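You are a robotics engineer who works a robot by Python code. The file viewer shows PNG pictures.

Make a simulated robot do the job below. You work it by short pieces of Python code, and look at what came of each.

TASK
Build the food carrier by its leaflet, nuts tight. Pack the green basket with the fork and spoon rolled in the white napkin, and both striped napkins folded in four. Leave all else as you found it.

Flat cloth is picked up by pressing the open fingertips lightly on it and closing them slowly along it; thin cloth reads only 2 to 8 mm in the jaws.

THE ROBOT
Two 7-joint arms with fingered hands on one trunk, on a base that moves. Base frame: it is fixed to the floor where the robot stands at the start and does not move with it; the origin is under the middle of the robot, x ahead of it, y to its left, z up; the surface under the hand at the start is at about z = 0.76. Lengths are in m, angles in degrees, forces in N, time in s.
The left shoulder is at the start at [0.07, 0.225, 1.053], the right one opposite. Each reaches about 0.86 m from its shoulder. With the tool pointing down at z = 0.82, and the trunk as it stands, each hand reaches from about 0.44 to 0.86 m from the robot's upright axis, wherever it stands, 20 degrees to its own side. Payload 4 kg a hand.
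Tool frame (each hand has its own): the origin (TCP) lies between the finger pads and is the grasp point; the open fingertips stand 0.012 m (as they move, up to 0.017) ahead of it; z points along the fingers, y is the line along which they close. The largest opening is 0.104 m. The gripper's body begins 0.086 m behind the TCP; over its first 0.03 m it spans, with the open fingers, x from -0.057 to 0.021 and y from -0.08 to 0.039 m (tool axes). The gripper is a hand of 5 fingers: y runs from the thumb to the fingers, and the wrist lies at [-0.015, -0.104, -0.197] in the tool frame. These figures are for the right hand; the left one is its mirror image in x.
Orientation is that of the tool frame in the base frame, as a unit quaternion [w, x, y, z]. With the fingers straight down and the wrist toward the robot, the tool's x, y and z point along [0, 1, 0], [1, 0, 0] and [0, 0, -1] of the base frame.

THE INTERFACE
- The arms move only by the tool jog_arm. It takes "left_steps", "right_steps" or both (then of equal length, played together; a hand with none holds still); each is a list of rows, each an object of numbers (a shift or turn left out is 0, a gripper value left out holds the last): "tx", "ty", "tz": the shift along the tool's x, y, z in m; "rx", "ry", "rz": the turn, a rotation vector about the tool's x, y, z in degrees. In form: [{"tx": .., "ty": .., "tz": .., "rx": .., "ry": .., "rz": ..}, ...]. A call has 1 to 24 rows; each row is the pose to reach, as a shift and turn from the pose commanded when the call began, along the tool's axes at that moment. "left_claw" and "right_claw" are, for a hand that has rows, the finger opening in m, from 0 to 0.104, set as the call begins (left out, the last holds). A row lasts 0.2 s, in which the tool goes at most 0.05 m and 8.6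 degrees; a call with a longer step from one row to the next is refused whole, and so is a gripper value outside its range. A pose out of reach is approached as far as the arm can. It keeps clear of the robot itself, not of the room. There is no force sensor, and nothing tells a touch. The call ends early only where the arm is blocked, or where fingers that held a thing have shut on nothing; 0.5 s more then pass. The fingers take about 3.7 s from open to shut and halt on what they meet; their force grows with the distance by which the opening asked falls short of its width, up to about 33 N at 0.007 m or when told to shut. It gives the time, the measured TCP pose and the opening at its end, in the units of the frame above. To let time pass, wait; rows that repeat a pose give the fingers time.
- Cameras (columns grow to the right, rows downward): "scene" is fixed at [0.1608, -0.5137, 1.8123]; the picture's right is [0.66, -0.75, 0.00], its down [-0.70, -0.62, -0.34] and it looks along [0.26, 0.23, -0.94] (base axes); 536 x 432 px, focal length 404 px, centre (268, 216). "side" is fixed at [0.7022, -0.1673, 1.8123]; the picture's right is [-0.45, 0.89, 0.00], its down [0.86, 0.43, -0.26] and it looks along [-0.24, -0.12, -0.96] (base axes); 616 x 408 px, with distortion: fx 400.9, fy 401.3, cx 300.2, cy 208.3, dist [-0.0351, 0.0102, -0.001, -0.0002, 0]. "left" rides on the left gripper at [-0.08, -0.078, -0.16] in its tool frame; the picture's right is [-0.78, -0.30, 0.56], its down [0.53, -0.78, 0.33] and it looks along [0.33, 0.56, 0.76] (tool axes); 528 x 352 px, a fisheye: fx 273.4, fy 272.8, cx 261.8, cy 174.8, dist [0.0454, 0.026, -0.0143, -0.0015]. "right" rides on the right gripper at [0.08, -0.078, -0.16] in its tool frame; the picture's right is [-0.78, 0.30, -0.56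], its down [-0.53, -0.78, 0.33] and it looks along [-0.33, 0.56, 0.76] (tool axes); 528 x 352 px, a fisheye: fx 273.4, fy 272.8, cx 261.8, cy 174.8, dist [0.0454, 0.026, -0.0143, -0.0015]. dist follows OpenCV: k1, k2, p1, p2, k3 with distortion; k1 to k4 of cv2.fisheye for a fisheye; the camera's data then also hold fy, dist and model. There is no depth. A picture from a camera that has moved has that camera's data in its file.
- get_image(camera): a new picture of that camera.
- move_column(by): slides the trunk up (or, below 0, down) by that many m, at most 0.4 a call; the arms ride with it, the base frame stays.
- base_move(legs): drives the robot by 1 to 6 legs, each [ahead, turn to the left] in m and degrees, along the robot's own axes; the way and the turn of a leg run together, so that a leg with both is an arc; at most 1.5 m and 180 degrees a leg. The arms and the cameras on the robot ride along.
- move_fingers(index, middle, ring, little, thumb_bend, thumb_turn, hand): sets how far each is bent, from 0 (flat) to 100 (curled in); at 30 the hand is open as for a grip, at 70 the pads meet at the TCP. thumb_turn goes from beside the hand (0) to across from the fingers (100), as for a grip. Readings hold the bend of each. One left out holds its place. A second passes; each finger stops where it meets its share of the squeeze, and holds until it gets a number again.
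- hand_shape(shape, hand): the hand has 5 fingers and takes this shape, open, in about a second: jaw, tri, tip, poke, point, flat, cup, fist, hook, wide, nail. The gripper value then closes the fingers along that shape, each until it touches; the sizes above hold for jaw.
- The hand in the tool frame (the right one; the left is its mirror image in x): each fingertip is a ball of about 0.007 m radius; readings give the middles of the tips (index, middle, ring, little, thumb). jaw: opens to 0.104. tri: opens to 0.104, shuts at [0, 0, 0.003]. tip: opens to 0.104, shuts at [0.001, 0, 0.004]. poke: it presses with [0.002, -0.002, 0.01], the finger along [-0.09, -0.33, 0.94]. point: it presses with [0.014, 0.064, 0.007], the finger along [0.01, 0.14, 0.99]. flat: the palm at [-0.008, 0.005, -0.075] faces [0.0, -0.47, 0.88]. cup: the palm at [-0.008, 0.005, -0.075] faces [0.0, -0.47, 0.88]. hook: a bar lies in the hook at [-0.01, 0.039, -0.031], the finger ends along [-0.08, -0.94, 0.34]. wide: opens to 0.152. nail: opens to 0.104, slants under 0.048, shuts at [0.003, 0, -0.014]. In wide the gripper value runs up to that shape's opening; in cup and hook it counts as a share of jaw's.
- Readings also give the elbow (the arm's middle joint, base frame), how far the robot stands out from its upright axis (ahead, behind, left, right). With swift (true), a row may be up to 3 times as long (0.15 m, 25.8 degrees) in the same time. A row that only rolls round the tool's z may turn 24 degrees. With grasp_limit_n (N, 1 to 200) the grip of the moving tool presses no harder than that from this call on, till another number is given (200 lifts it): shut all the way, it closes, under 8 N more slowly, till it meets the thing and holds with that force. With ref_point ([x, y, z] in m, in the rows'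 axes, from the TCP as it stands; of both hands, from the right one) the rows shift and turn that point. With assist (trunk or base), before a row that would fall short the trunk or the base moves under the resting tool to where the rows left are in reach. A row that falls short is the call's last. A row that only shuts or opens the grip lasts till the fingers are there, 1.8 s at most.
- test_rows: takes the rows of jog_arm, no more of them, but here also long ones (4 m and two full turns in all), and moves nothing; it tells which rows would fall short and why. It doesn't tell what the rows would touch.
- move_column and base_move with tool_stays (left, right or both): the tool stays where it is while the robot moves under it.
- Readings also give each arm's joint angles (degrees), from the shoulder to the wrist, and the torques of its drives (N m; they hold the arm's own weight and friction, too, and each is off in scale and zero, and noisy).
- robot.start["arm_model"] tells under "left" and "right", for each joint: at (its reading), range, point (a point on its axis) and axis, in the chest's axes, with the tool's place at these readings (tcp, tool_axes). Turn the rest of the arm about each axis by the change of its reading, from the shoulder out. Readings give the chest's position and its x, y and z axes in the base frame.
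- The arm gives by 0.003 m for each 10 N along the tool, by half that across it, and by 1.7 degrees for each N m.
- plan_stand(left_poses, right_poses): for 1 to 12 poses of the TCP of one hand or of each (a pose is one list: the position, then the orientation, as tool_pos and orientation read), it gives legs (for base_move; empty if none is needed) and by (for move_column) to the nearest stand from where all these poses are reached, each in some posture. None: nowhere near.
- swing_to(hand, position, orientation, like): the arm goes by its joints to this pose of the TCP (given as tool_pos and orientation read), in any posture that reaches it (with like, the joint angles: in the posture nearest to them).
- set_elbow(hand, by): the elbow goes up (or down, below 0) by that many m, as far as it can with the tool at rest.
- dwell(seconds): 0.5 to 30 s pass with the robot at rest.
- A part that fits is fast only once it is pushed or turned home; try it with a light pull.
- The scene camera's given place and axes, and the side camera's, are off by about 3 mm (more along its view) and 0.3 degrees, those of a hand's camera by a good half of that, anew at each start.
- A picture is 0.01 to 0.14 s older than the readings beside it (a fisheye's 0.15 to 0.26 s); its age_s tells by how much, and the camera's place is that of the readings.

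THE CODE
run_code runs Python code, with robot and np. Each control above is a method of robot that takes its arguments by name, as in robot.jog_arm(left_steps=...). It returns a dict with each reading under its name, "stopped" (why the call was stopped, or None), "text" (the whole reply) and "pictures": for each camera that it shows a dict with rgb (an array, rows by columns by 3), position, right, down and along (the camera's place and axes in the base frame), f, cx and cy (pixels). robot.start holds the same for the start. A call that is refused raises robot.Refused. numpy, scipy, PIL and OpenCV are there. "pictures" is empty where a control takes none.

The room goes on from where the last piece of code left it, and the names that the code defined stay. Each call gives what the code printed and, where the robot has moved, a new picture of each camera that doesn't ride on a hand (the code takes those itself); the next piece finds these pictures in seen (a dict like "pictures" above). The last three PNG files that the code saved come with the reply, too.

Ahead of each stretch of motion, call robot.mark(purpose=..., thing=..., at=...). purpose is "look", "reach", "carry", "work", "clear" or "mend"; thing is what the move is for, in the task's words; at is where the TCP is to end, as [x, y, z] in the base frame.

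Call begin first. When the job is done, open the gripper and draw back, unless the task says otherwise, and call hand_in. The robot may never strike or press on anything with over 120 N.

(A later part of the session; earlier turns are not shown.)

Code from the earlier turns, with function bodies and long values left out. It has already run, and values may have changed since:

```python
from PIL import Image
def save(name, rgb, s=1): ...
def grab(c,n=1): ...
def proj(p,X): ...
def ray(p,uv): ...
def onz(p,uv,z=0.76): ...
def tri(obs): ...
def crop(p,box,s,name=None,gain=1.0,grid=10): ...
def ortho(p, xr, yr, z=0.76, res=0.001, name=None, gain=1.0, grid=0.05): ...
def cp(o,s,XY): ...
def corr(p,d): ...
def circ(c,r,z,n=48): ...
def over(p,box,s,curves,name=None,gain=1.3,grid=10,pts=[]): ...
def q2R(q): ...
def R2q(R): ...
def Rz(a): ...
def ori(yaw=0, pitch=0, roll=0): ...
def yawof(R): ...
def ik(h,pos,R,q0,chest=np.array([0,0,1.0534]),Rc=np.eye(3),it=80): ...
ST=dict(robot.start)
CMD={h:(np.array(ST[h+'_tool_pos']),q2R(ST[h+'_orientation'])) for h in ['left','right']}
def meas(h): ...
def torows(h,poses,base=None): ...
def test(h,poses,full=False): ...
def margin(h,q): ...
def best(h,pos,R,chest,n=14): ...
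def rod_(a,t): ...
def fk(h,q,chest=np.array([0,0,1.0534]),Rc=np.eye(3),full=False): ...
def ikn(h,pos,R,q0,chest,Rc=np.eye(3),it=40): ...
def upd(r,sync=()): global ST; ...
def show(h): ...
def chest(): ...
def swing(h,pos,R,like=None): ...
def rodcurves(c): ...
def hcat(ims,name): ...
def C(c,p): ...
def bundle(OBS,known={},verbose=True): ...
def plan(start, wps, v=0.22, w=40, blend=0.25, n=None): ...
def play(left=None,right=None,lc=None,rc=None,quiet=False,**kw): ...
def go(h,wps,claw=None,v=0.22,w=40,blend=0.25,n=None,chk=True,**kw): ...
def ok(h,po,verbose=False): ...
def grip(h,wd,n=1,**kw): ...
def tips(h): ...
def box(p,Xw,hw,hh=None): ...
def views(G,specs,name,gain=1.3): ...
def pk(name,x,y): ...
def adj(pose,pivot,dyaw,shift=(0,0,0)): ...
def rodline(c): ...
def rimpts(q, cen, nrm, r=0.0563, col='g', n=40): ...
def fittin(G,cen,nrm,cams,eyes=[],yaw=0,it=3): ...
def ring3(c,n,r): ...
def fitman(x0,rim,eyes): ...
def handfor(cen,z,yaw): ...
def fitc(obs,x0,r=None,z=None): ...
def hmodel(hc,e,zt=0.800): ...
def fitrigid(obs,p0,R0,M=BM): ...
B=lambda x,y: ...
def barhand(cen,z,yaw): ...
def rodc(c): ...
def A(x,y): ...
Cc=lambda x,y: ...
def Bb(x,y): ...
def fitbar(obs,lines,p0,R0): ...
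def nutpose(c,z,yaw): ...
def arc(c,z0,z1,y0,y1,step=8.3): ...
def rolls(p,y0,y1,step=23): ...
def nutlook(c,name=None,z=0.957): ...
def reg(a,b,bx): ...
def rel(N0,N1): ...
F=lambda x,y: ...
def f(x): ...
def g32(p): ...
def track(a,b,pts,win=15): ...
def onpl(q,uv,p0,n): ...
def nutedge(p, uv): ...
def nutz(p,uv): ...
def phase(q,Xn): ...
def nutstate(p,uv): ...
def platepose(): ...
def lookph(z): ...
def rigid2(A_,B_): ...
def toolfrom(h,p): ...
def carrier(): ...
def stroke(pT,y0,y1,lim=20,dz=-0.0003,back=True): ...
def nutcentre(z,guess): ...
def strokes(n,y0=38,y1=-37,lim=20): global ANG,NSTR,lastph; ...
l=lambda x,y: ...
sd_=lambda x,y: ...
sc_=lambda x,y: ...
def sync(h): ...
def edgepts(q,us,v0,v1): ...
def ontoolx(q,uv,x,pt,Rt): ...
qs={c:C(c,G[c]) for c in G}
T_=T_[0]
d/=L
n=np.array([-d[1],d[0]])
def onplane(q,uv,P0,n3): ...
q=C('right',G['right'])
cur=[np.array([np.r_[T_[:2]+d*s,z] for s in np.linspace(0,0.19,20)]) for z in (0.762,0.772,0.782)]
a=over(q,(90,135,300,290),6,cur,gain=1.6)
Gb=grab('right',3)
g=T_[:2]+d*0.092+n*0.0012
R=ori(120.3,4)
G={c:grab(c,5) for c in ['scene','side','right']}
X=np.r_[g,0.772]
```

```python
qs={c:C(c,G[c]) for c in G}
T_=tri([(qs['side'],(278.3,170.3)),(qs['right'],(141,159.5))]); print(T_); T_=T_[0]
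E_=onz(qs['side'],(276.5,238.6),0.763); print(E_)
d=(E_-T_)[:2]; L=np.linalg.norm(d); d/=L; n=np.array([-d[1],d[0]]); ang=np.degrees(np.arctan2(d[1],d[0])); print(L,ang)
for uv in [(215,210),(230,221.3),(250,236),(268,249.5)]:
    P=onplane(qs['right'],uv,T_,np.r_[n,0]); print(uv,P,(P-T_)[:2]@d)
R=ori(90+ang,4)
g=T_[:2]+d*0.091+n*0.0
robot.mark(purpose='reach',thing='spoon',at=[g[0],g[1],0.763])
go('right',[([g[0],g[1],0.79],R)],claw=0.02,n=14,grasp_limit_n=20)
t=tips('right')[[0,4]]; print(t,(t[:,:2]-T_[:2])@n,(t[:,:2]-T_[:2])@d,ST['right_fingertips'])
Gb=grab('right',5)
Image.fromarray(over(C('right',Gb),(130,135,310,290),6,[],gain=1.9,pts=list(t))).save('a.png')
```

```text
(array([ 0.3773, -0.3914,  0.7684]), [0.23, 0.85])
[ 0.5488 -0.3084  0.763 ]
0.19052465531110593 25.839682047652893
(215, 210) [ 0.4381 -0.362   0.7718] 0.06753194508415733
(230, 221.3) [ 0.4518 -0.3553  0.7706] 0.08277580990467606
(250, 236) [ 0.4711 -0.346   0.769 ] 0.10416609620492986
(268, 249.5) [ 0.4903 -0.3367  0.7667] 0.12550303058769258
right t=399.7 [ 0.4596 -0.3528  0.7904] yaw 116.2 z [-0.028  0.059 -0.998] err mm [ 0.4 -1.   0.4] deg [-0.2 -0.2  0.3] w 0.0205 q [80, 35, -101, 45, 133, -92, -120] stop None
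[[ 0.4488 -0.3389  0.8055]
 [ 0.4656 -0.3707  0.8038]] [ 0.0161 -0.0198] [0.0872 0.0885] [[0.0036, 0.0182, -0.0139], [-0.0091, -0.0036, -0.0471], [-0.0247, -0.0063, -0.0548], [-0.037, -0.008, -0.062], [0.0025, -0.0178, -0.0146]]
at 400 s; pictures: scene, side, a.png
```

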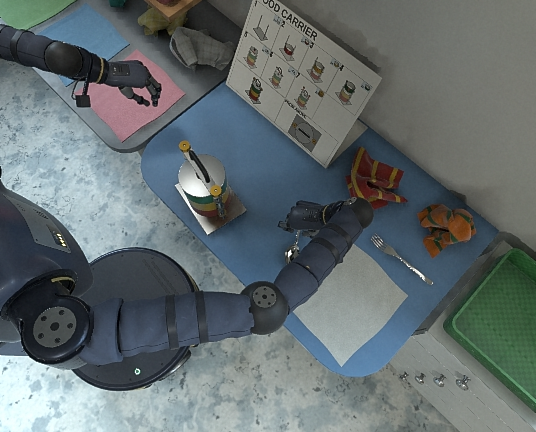

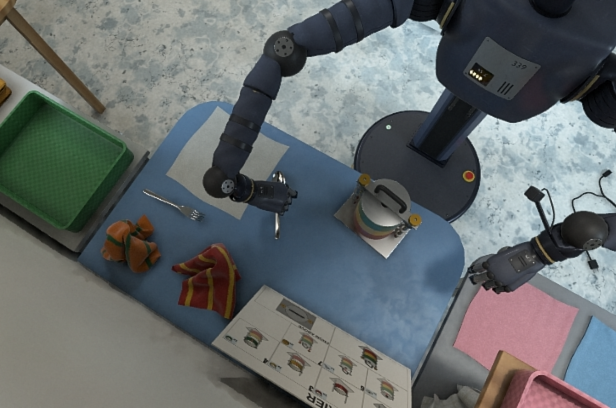

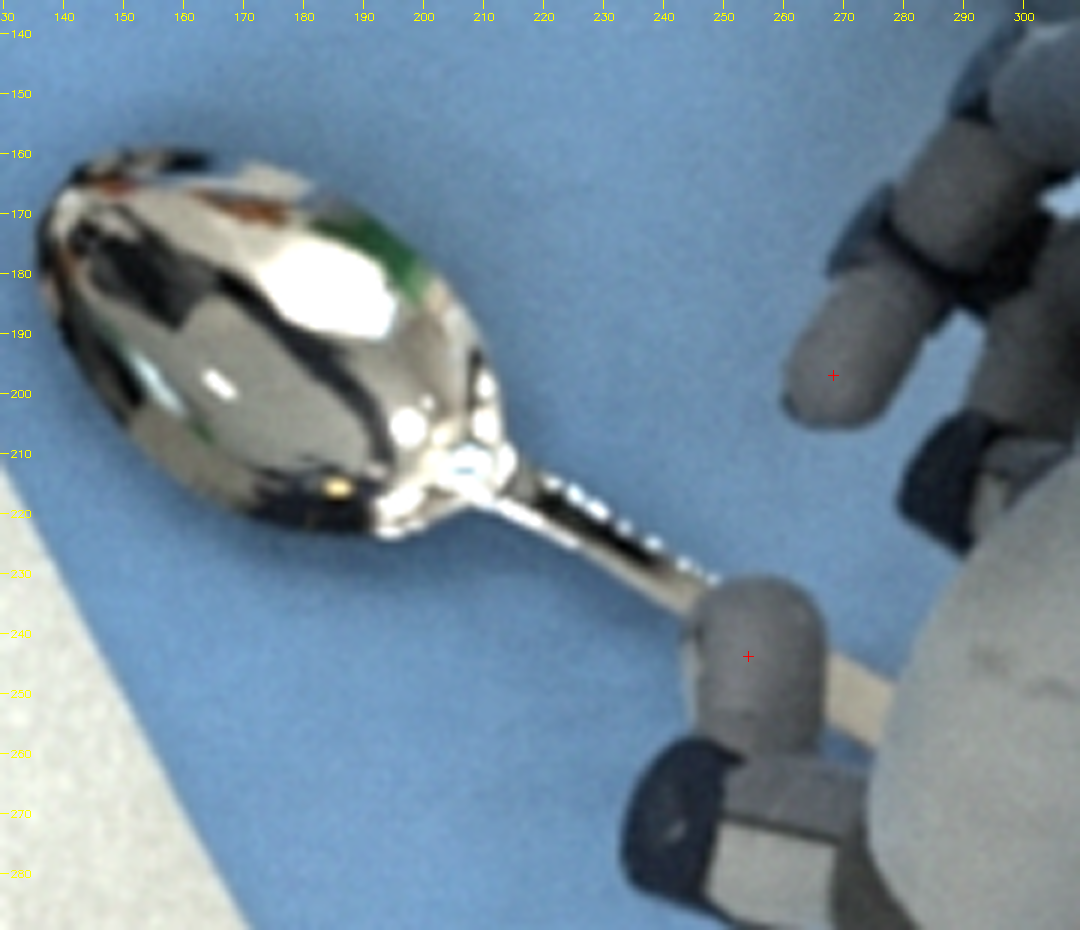

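```python
g=T_[:2]+d*0.091+n*0.002; R=ori(90+ang,3.5)
go('right',[([g[0],g[1],0.7618],R,0.06)])
t=tips('right')[[0,4]]; print(t,(t[:,:2]-T_[:2])@n,(t[:,:2]-T_[:2])@d)
Gb=grab('right',3)
grip('right',0.0,n=1,grasp_limit_n=5)
t=tips('right')[[0,4]]; print(t,(t[:,:2]-T_[:2])@n,(t[:,:2]-T_[:2])@d,ST['right_fingertips'])
G={c:grab(c,4) for c in ['right']}
hcat([over(C('right',x),(130,125,310,280),5,[],gain=1.8) for x in (Gb,G['right'])],'a.png')
```

```text
right t=400.8 [ 0.4583 -0.3509  0.7615] yaw 116.2 z [-0.023  0.054 -0.998] err mm [-0.  -0.9 -0.3] deg [-0.  -0.2  0.4] w 0.0205 q [77, 34, -100, 43, 132, -90, -122] stop None
[[ 0.4474 -0.3369  0.7764]
 [ 0.4642 -0.3687  0.775 ]] [ 0.0185 -0.0175] [0.0868 0.0881]
right t=402.5 [ 0.4584 -0.3506  0.7628] yaw 116.2 z [-0.022  0.052 -0.998] err mm [ 0.1 -0.6  1. ] deg [-0.1 -0.3  0.4] w 0.001 q [77, 34, -100, 43, 132, -90, -122] stop None
[[ 0.4535 -0.3485  0.7759]
 [ 0.461  -0.362   0.7782]] [ 0.0054 -0.01  ] [0.0873 0.0881] [[0.0034, 0.0048, -0.0129], [-0.0084, -0.0027, -0.0524], [-0.0253, -0.0071, -0.0605], [-0.0366, -0.0078, -0.0662], [0.0027, -0.0105, -0.016]]
at 403 s; pictures: scene, side, a.png
```

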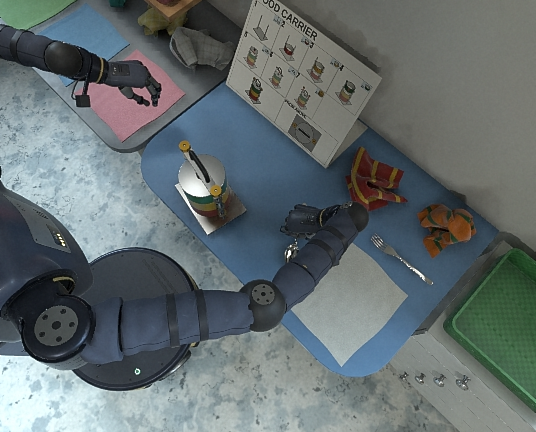

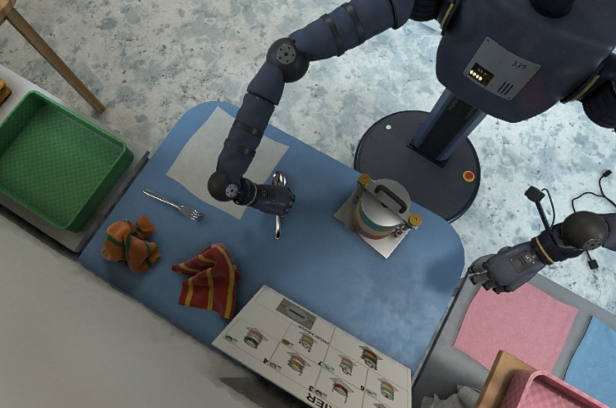

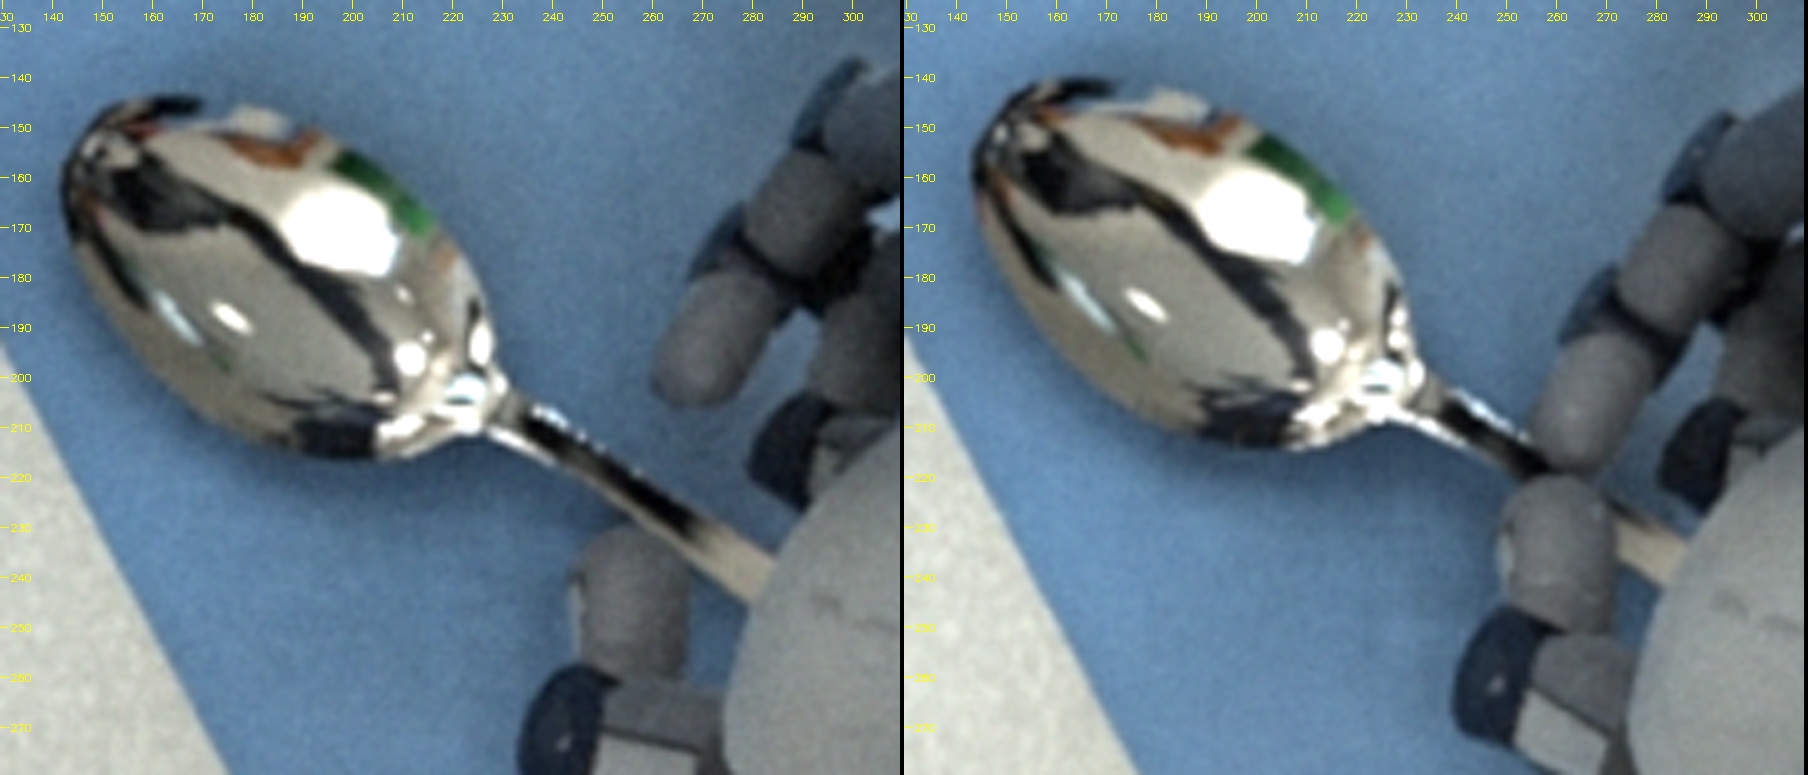

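```python
robot.mark(purpose='carry',thing='spoon',at=[0.45,-0.55,0.78])
p,R=CMD['right']
go('right',[(p+[0,0,0.016],R,0.035)])
print(ST['right_fingertips'])
Gb=G['right']
G={c:grab(c,4) for c in ['right']}
hcat([over(C('right',x),(130,125,310,280),5,[],gain=1.8) for x in (Gb,G['right'])],'a.png')
```

```text
right t=403.7 [ 0.4587 -0.3507  0.7777] yaw 116.2 z [-0.022  0.052 -0.998] err mm [ 0.4 -0.7 -0.1] deg [-0.1 -0.3  0.4] w 0.0 q [80, 35, -102, 45, 133, -90, -121] stop None
[[0.0038, 0.0032, -0.0136], [-0.0083, -0.0025, -0.0576], [-0.0255, -0.0057, -0.0641], [-0.0367, -0.0061, -0.0695], [0.0028, -0.0105, -0.0153]]
at 404 s; pictures: scene, side, a.png
```

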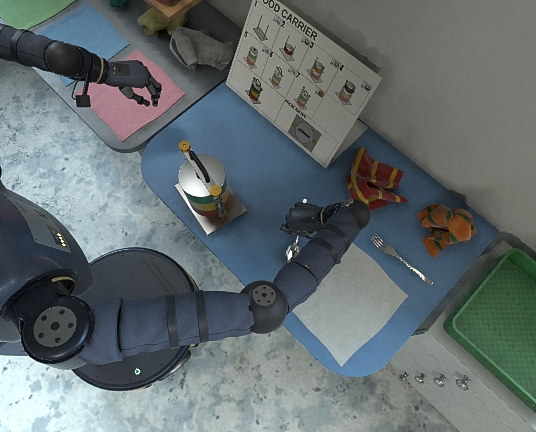

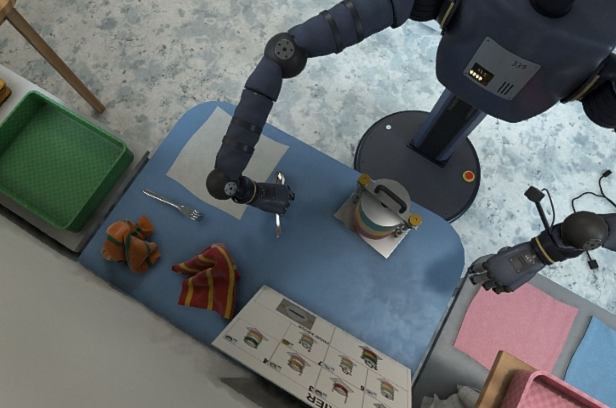

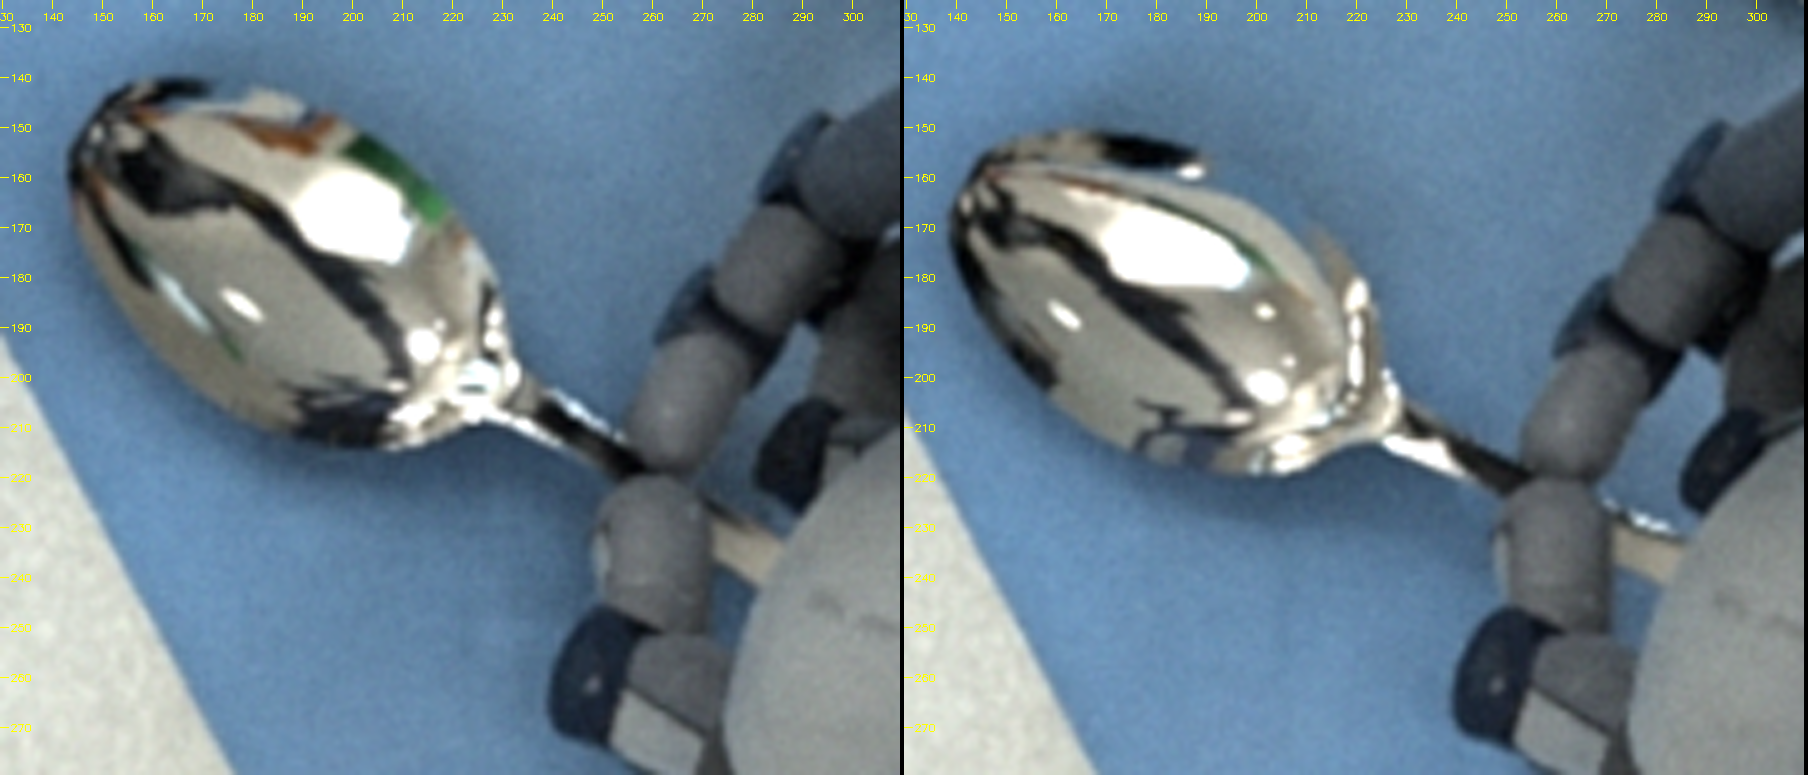

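```python
p,R=CMD['right']
go('right',[(p+[0,0,0.02],R,0.035)])
print(ST['right_fingertips'])
Gb=G['right']
G={c:grab(c,4) for c in ['right','side','scene']}
hcat([over(C('right',x),(130,125,310,280),4,[],gain=1.8) for x in (Gb,G['right'])],'a.png')
X=p+[0,0,0.02]
views(G,[('scene',X,45,6),('side',X,50,6)],'b.png',gain=1.6)
```

```text
right t=405.0 [ 0.4593 -0.3513  0.798 ] yaw 116.2 z [-0.021  0.055 -0.998] err mm [ 1.  -1.3  0.2] deg [-0.  -0.3  0.4] w 0.0 q [82, 36, -102, 47, 133, -91, -119] stop None
[[0.0038, 0.0032, -0.0136], [-0.0083, -0.0025, -0.0576], [-0.0255, -0.0057, -0.0641], [-0.0367, -0.0061, -0.0695], [0.0028, -0.0105, -0.0153]]
b.png [('scene', (252, 186, 342, 276), 6, 0), ('side', (228, 149, 328, 249), 6, 544)]
at 405 s; pictures: scene, side, a.png, b.png
```

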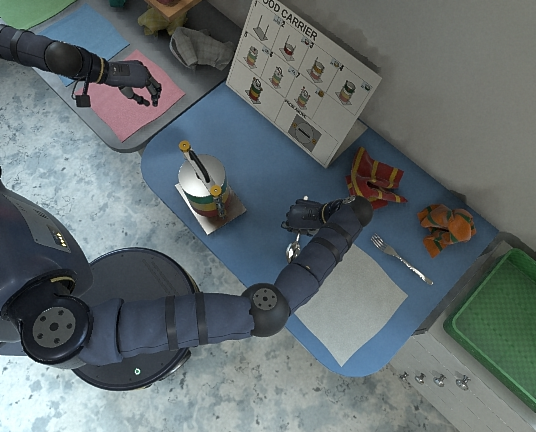

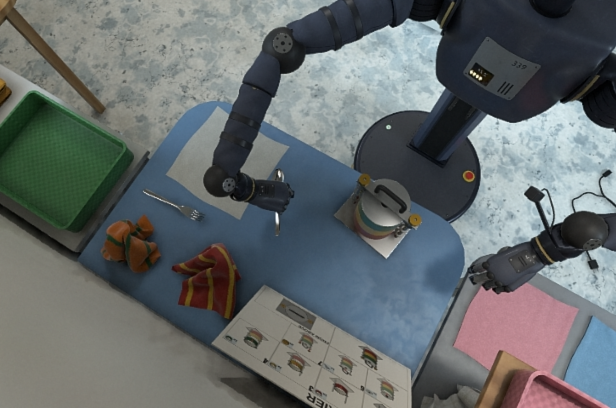

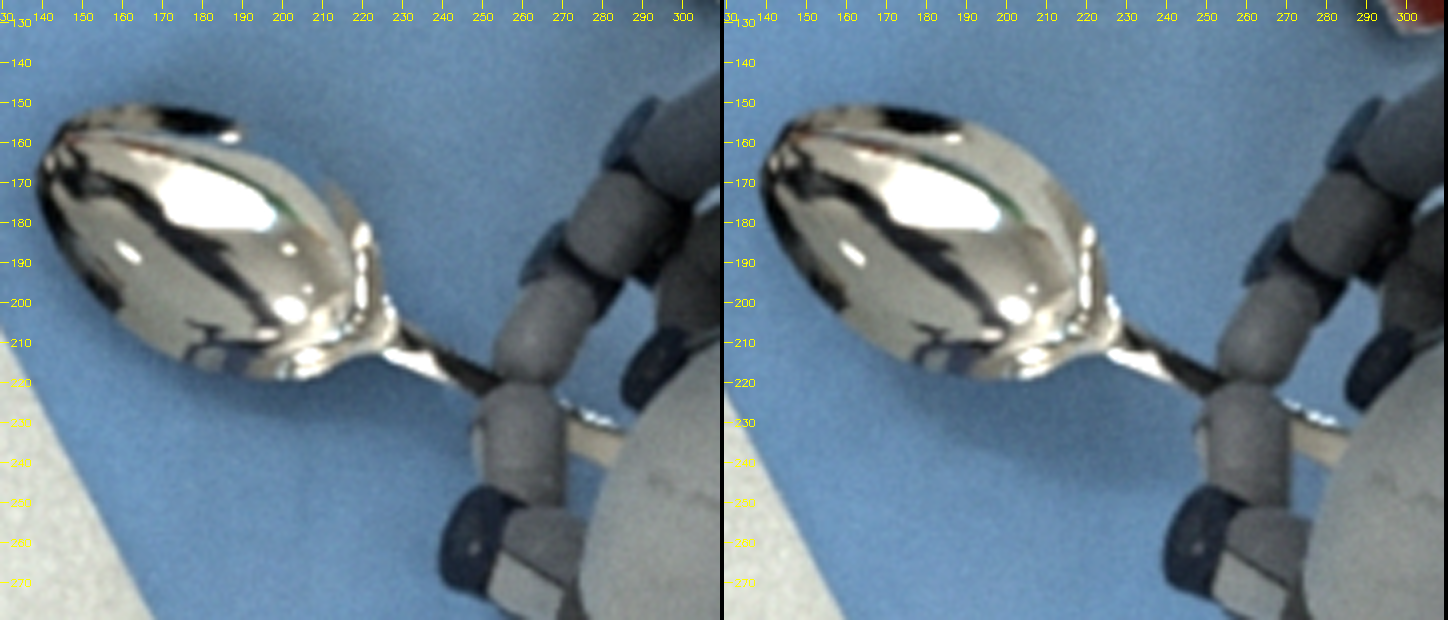

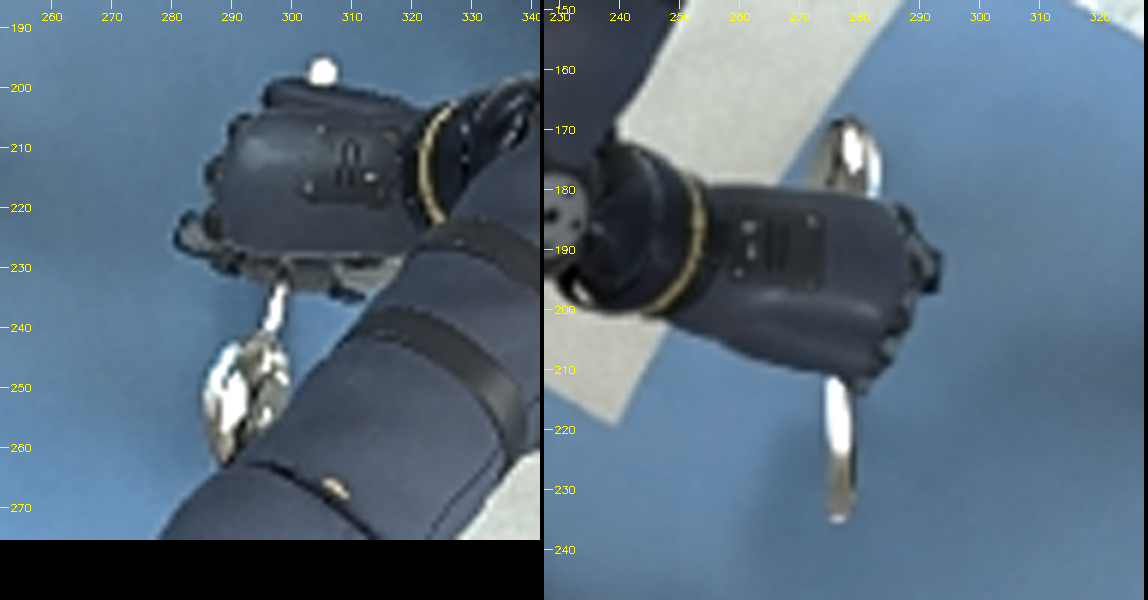

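```python
qs={c:C(c,G[c]) for c in G}
Tt=tri([(qs['side'],(278,167.8)),(qs['right'],(140,160.5))]); Et=tri([(qs['scene'],(305.5,195.2)),(qs['side'],(276.4,235.5))]); print(Tt,Et)
pm,Rm=meas('right'); Tl=Rm.T@(Tt[0]-pm); El=Rm.T@(Et[0]-pm); print(Tl,El)
dd=Et[0]-Tt[0]; a=np.degrees(np.arctan2(dd[1],dd[0])); print(a,np.degrees(np.arcsin(dd[2]/np.linalg.norm(dd))),np.linalg.norm(dd))
yaw=116.0+(-95.2-a); R=ori(yaw,3.5); mid=R@(Tl+El)/2
tgt=np.array([0.4504,-0.5386])-mid[:2]; print(yaw,tgt)
robot.mark(purpose='carry',thing='spoon',at=[tgt[0],tgt[1],0.766])
p,R0=CMD['right']
go('right',[(p+[0,-0.01,0.015],ori(110,3.5),0.1),([tgt[0],tgt[1]+0.02,0.815],ori(yaw+8,3.5),0.12),([tgt[0],tgt[1],0.795],R,0.06)],w=36,blend=0.4)
G={c:grab(c,4) for c in ['right','side','scene']}
X=np.r_[tgt,0.79]
views(G,[('right',X,170,2),('scene',X,80,4),('side',X,80,4)],'a.png',gain=1.3)
```

```text
(array([ 0.3786, -0.3904,  0.7918]), [0.25, 1.03]) (array([ 0.5483, -0.305 ,  0.8108]), [0.36, 0.38])
[0.0897 0.0002 0.0057] [-0.1004  0.0029 -0.0121]
26.7302847186311 5.7077546986017085 0.19092032124584662
-5.9302847186311 [ 0.4496 -0.5331]
right t=409.6 [ 0.4507 -0.5342  0.795 ] yaw -5.8 z [ 0.063 -0.005 -0.998] err mm [ 1.1 -1.1  0. ] deg [ 0.1 -0.2  0.1] w 0.0 q [97, 72, -123, 88, 74, -25, 27] stop None
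a.png [('right', (79, 12, 419, 352), 2, 0), ('scene', (270, 200, 430, 360), 4, 684), ('side', (139, 88, 299, 248), 4, 1328)]
at 410 s; pictures: scene, side, a.png
```

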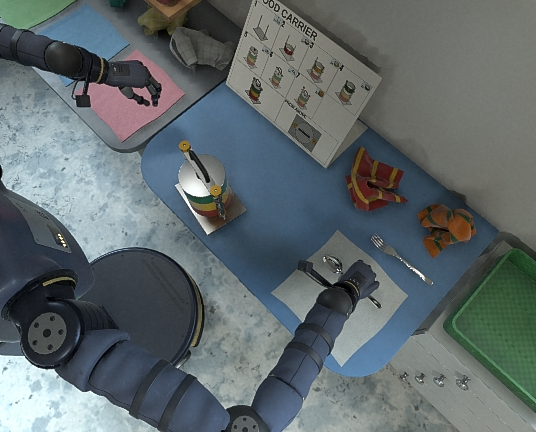

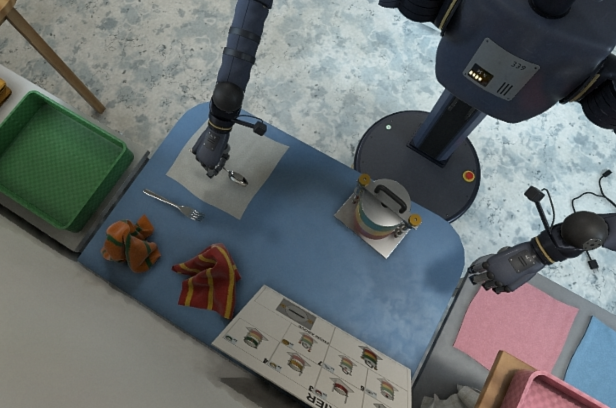

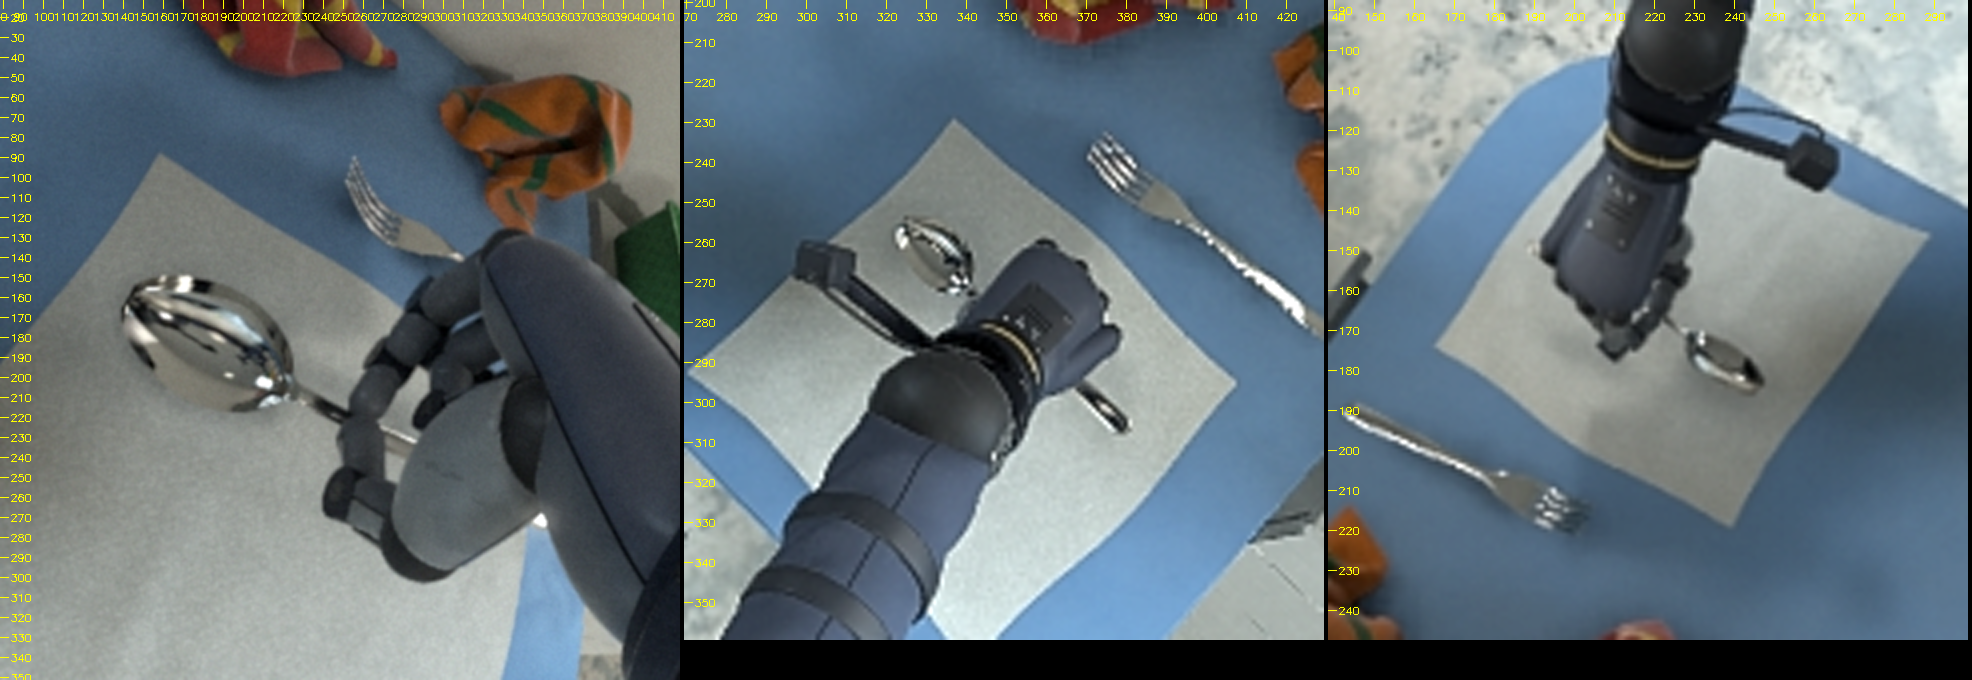

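```python
R=CMD['right'][1]; p=np.r_[tgt+[-0.001,0.001],0.7655]
go('right',[(p,R,0.05)])
robot.mark(purpose='clear',thing='spoon',at=[0.33,-0.32,0.93])
grip('right',0.02,n=1)
Gb=grab('right',2)
bx,by,bh=ST['robot x, y, heading']
pr=np.r_[np.array([bx,by])+(Rz(bh)@[0.42,-0.27,0])[:2],0.93]; print(pr)
Rp=plan(CMD['right'],[(p+[0,0,0.035],R,0.1),(pr,ori(bh+10,5),0.2)],blend=0.35)
Lp=plan(CMD['left'],[([0.40,0.15,1.055],ori(-30,30),0.12)],n=len(Rp))
print(ok('right',Rp),ok('left',Lp))
play(left=Lp,right=Rp)
print(ST['left_elbow'],ST['right_elbow'],ST['stands out'])
G={c:grab(c,4) for c in ['right','left','side','scene']}
X=np.r_[tgt,0.77]
views(G,[('scene',X,80,5),('side',X,80,5)],'a.png',gain=1.2)
hcat([G['right']['rgb'],G['left']['rgb']],'b.png')
```

```text
right t=410.9 [ 0.4501 -0.5331  0.7669] yaw -5.8 z [ 0.065 -0.003 -0.998] err mm [ 1.5 -1.   1.4] deg [ 0.2 -0.2  0.1] w 0.0 q [92, 70, -123, 86, 71, -21, 31] stop None
right t=412.4 [ 0.45   -0.5333  0.766 ] yaw -5.7 z [ 0.063 -0.005 -0.998] err mm [ 1.4 -1.2  0.5] deg [ 0.1 -0.2  0.3] w 0.02 q [92, 70, -123, 86, 71, -21, 31] stop None
[ 0.3158 -0.3188  0.93  ]
left hand would fall short: row 8, 9, 10, 11 (row 8: joint 4 at its end (1 is at the shoulder); short by 0.014 m and 2.0 degrees; the last pose is in reach with the trunk moved by -0.1 m; with assist the robot looks for a place from which the rows are in reach)
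True False
!! clock: 414.5
left_tool_pos: [0.4145, 0.1478, 1.0146]
left_orientation: [0.176, 0.855, 0.478, 0.099]
left_width: 0.0036
left_shape: tri
left_bend: [68.0, 69.0, 95.0, 96.0, 68.0, 100.0]
left_fingertips: [[-0.0088, 0.0097, 0.0043], [0.0084, 0.0091, 0.0038], [0.025, -0.0068, -0.056], [0.036, -0.0078, -0.0623], [-0.0004, -0.01, 0.0028]]
left_joint angles: [93.0, 83.6, -84.3, 143.7, 54.0, -49.3, 51.8]
left_joint torques: [5.88, -0.53, 4.83, -0.18, -0.61, 0.93, 0.03]
left_elbow: [0.142, 0.532, 1.126]
left hand out of reach, approached as far as the arm can: row 8 (row 8: joint 4 at its end (1 is at the shoulder); short by 0.014 m and 2.0 degrees)
right_tool_pos: [0.3532, -0.3812, 0.8932]
right_orientation: [0.031, 0.707, 0.706, 0.027]
right_width: 0.02
right_shape: nail
right_bend: [72.0, 93.0, 95.0, 96.0, 50.0, 100.0]
right_fingertips: [[0.0028, 0.017, -0.0131], [-0.008, -0.0042, -0.0475], [-0.025, -0.007, -0.0556], [-0.036, -0.0084, -0.0621], [0.0017, -0.0181, -0.0154]]
right_joint angles: [105.5, 86.3, -114.4, 130.1, 54.5, -51.0, 48.7]
right_joint torques: [8.46, -3.59, 6.8, -0.02, -0.46, 0.62, 0.02]
right_elbow: [-0.028, -0.559, 1.123]
left joints allow a turn about the tool's z of: [230.0, 0.0]
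right joints allow a turn about the tool's z of: [120.0, -210.0]
trunk travel left (down, up): [-0.616, 0.324]
robot x, y, heading: [-0.062, 0.0077, -8.1]
stands out: [0.52, 0.27, 0.62, 0.62]
chest position: [-0.0597, 0.0039, 1.1207]
chest axes: [[0.9902, -0.1397, -0.0002], [0.1397, 0.99
left t=414.5 [0.4145 0.1478 1.0146] yaw -31.6 z [ 0.337 -0.206 -0.918] err mm [0. 0. 0.] deg [0. 0. 0.] w 0.0036 q [93, 84, -84, 144, 54, -49, 52] stop None
right t=414.5 [ 0.3532 -0.3812  0.8932] yaw -0.1 z [ 0.082 -0.006 -0.997] err mm [0. 0. 0.] deg [0. 0. 0.] w 0.02 q [106, 86, -114, 130, 54, -51, 49] stop None
[0.142, 0.532, 1.126] [-0.028, -0.559, 1.123] [0.52, 0.27, 0.62, 0.62]
a.png [('scene', (268, 201, 428, 361), 5, 0), ('side', (141, 91, 301, 251), 5, 804)]
at 415 s; pictures: scene, side, a.png, b.png
```

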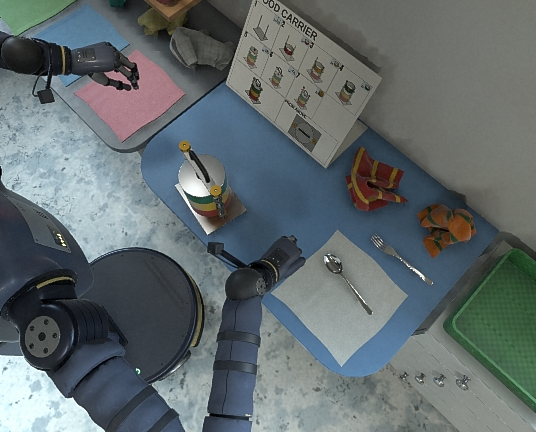

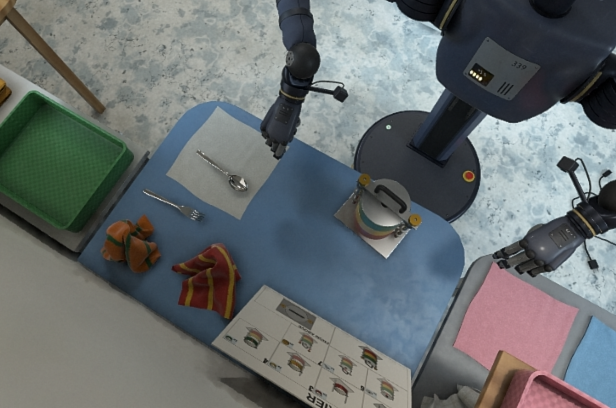

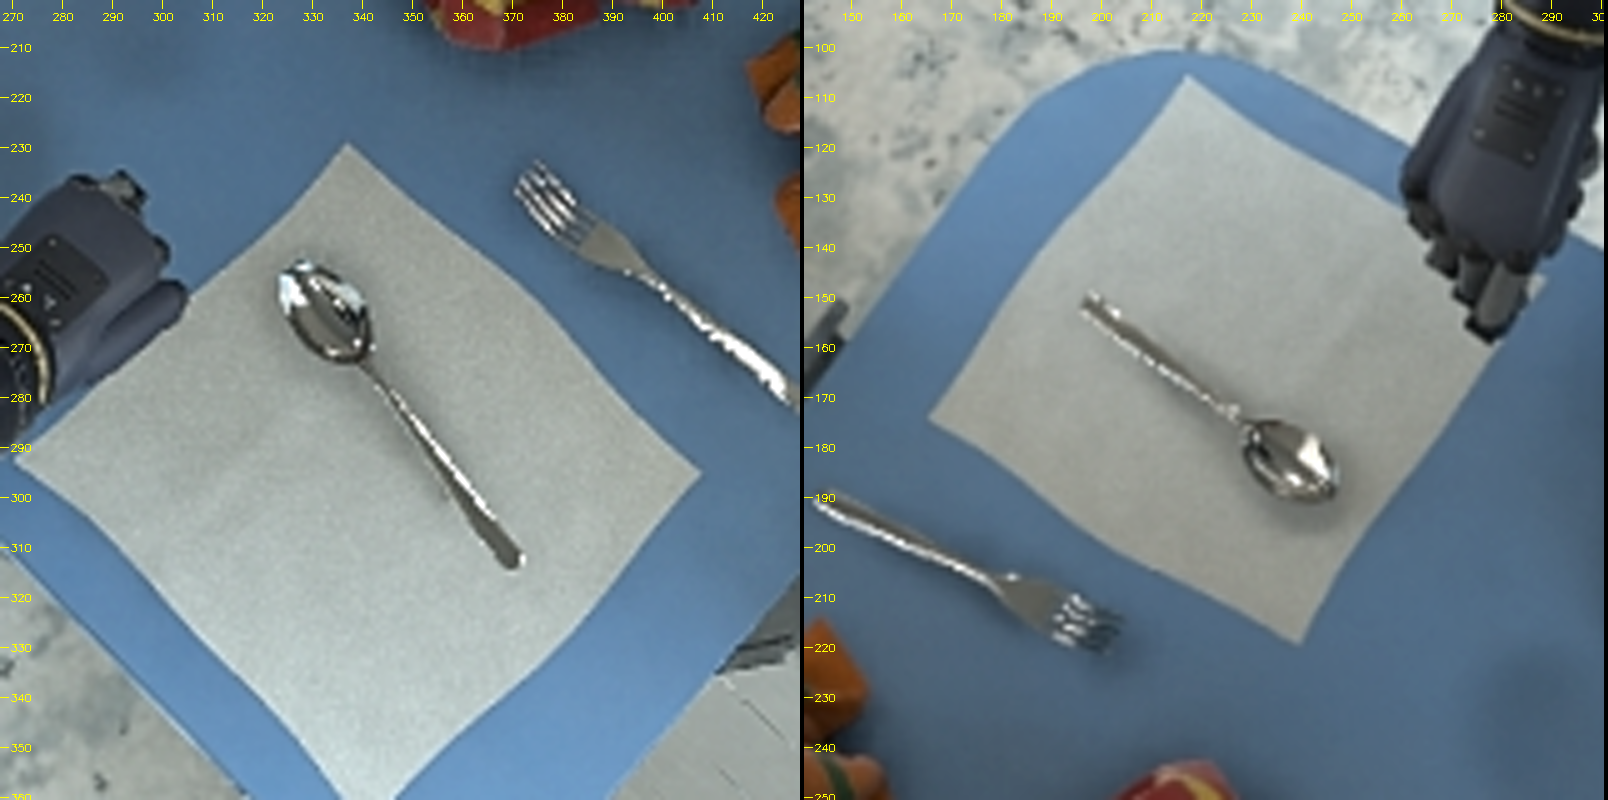

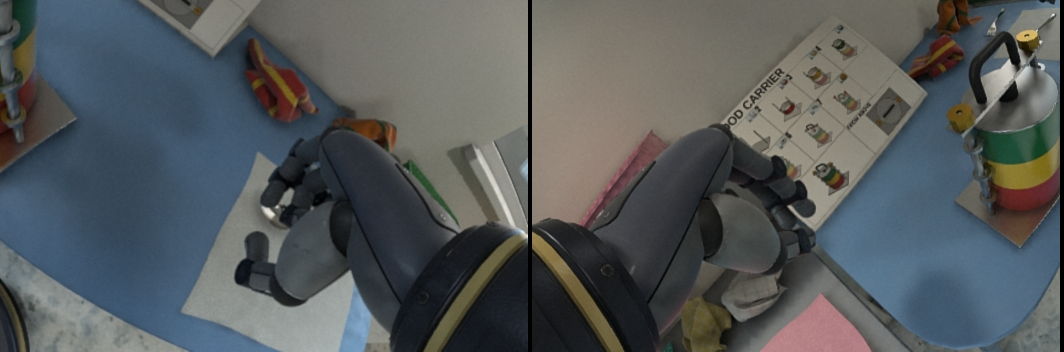

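```python
qs={c:C(c,G[c]) for c in G}
print('tip',tri([(qs['scene'],(325.3,253)),(qs['side'],(246.5,189.5))]),'end',tri([(qs['scene'],(371,314)),(qs['side'],(196.3,150))]))
s=qs['side']
print('foot',onz(s,(102,110),0.0))
for z in [0.3,0.45,0.6,0.75]: print(z,onz(s,(5,18),z),onz(s,(22,8),z),onz(s,(40,0),z))
crop(G['side'],(0,0,160,140),6,'a.png',1.2)
crop(G['right'],(380,100,528,260),6,'b.png',1.5)
r=qs['right']
for uv in [(467,148),(525,130),(503,215)]:
    print(uv,[np.round(r['position']+ray(r,uv)*t,2) for t in (0.6,0.8,1.0)])
```

```text
tip (array([ 0.4673, -0.4416,  0.7773]), [0.09, 0.09]) end (array([ 0.4239, -0.628 ,  0.7626]), [0.31, 0.28])
foot [ 0.2462 -1.5051  0.    ]
0.3 [ 0.1297 -1.9542  0.3   ] [ 0.0504 -1.9172  0.3   ] [-0.023  -1.8685  0.3   ]
0.45 [ 0.1866 -1.777   0.45  ] [ 0.1151 -1.7436  0.45  ] [ 0.049  -1.6998  0.45  ]
0.6 [ 0.2435 -1.5998  0.6   ] [ 0.1799 -1.57    0.6   ] [ 0.1211 -1.531   0.6   ]
0.75 [ 0.3003 -1.4225  0.75  ] [ 0.2446 -1.3965  0.75  ] [ 0.1931 -1.3623  0.75  ]
(467, 148) [array([ 0.67, -0.73,  0.98]), array([ 0.81, -0.88,  0.96]), array([ 0.95, -1.02,  0.94])]
(525, 130) [array([ 0.66, -0.75,  1.1 ]), array([ 0.79, -0.9 ,  1.12]), array([ 0.93, -1.04,  1.14])]
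(503, 215) [array([ 0.56, -0.82,  1.  ]), array([ 0.66, -0.99,  0.98]), array([ 0.75, -1.17,  0.97])]
at 415 s; pictures: a.png, b.png
```

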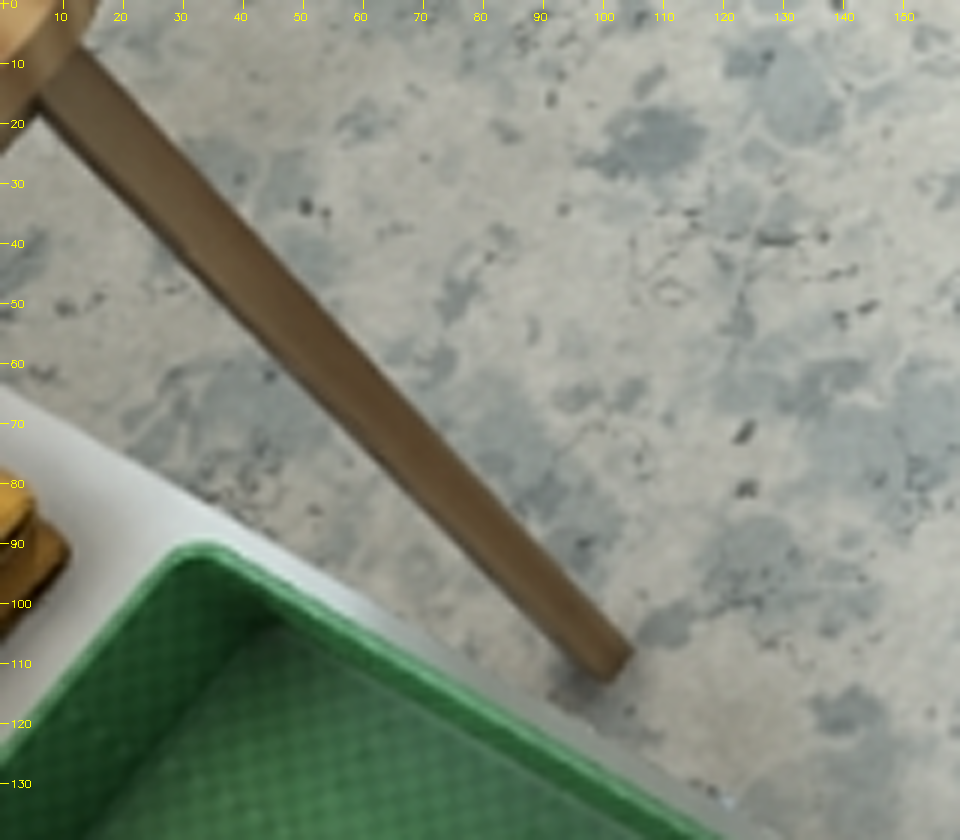

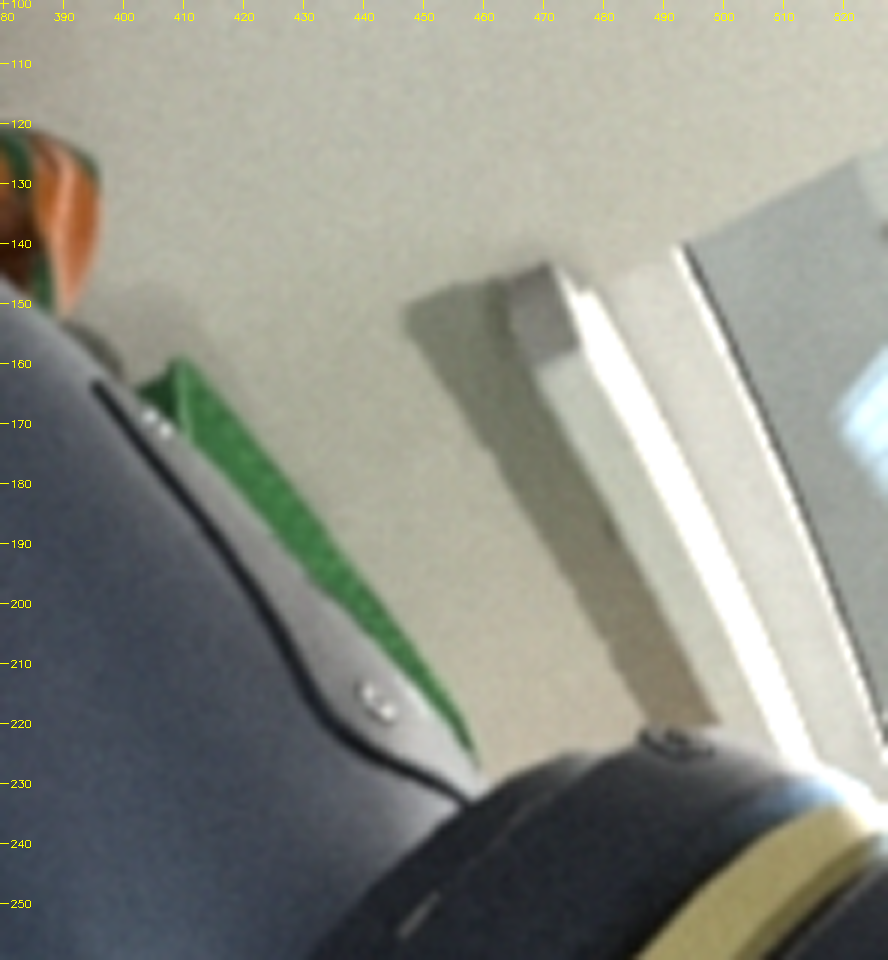

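```python
robot.mark(purpose='reach',thing='fork',at=[0.47,-1.0,0.94])
upd(robot.move_column(by=0.05),['left','right']); show('left')
r=upd(robot.base_move(legs=[[0,-77.5],[0.675,0],[0,85.6]]),['left','right'])
print(r['stopped'],ST['robot x, y, heading'],ST['chest position']); show('left'); show('right')
G={c:grab(c,4) for c in ['right','left','side','scene']}
hcat([G['left']['rgb'],G['right']['rgb']],'b.png')
```

```text
left t=415.7 [0.4142 0.1477 1.0641] yaw -31.6 z [ 0.337 -0.206 -0.918] err mm [0. 0. 0.] deg [0. 0. 0.] w 0.0036 q [91, 84, -82, 144, 54, -49, 52] stop None
None [-0.0225, -0.6864, -4.9] [-0.021, -0.6847, 1.1714]
left t=426.5 [ 0.4443 -0.5144  1.0646] yaw -28.4 z [ 0.347 -0.188 -0.919] err mm [0. 0. 0.] deg [0. 0. 0.] w 0.0036 q [90, 84, -82, 144, 54, -50, 52] stop None
right t=426.5 [ 0.4135 -1.045   0.9426] yaw 3.2 z [ 0.082  0.002 -0.997] err mm [0. 0. 0.] deg [0. 0. 0.] w 0.02 q [106, 86, -116, 130, 54, -51, 49] stop None
at 427 s; pictures: scene, side, b.png
```

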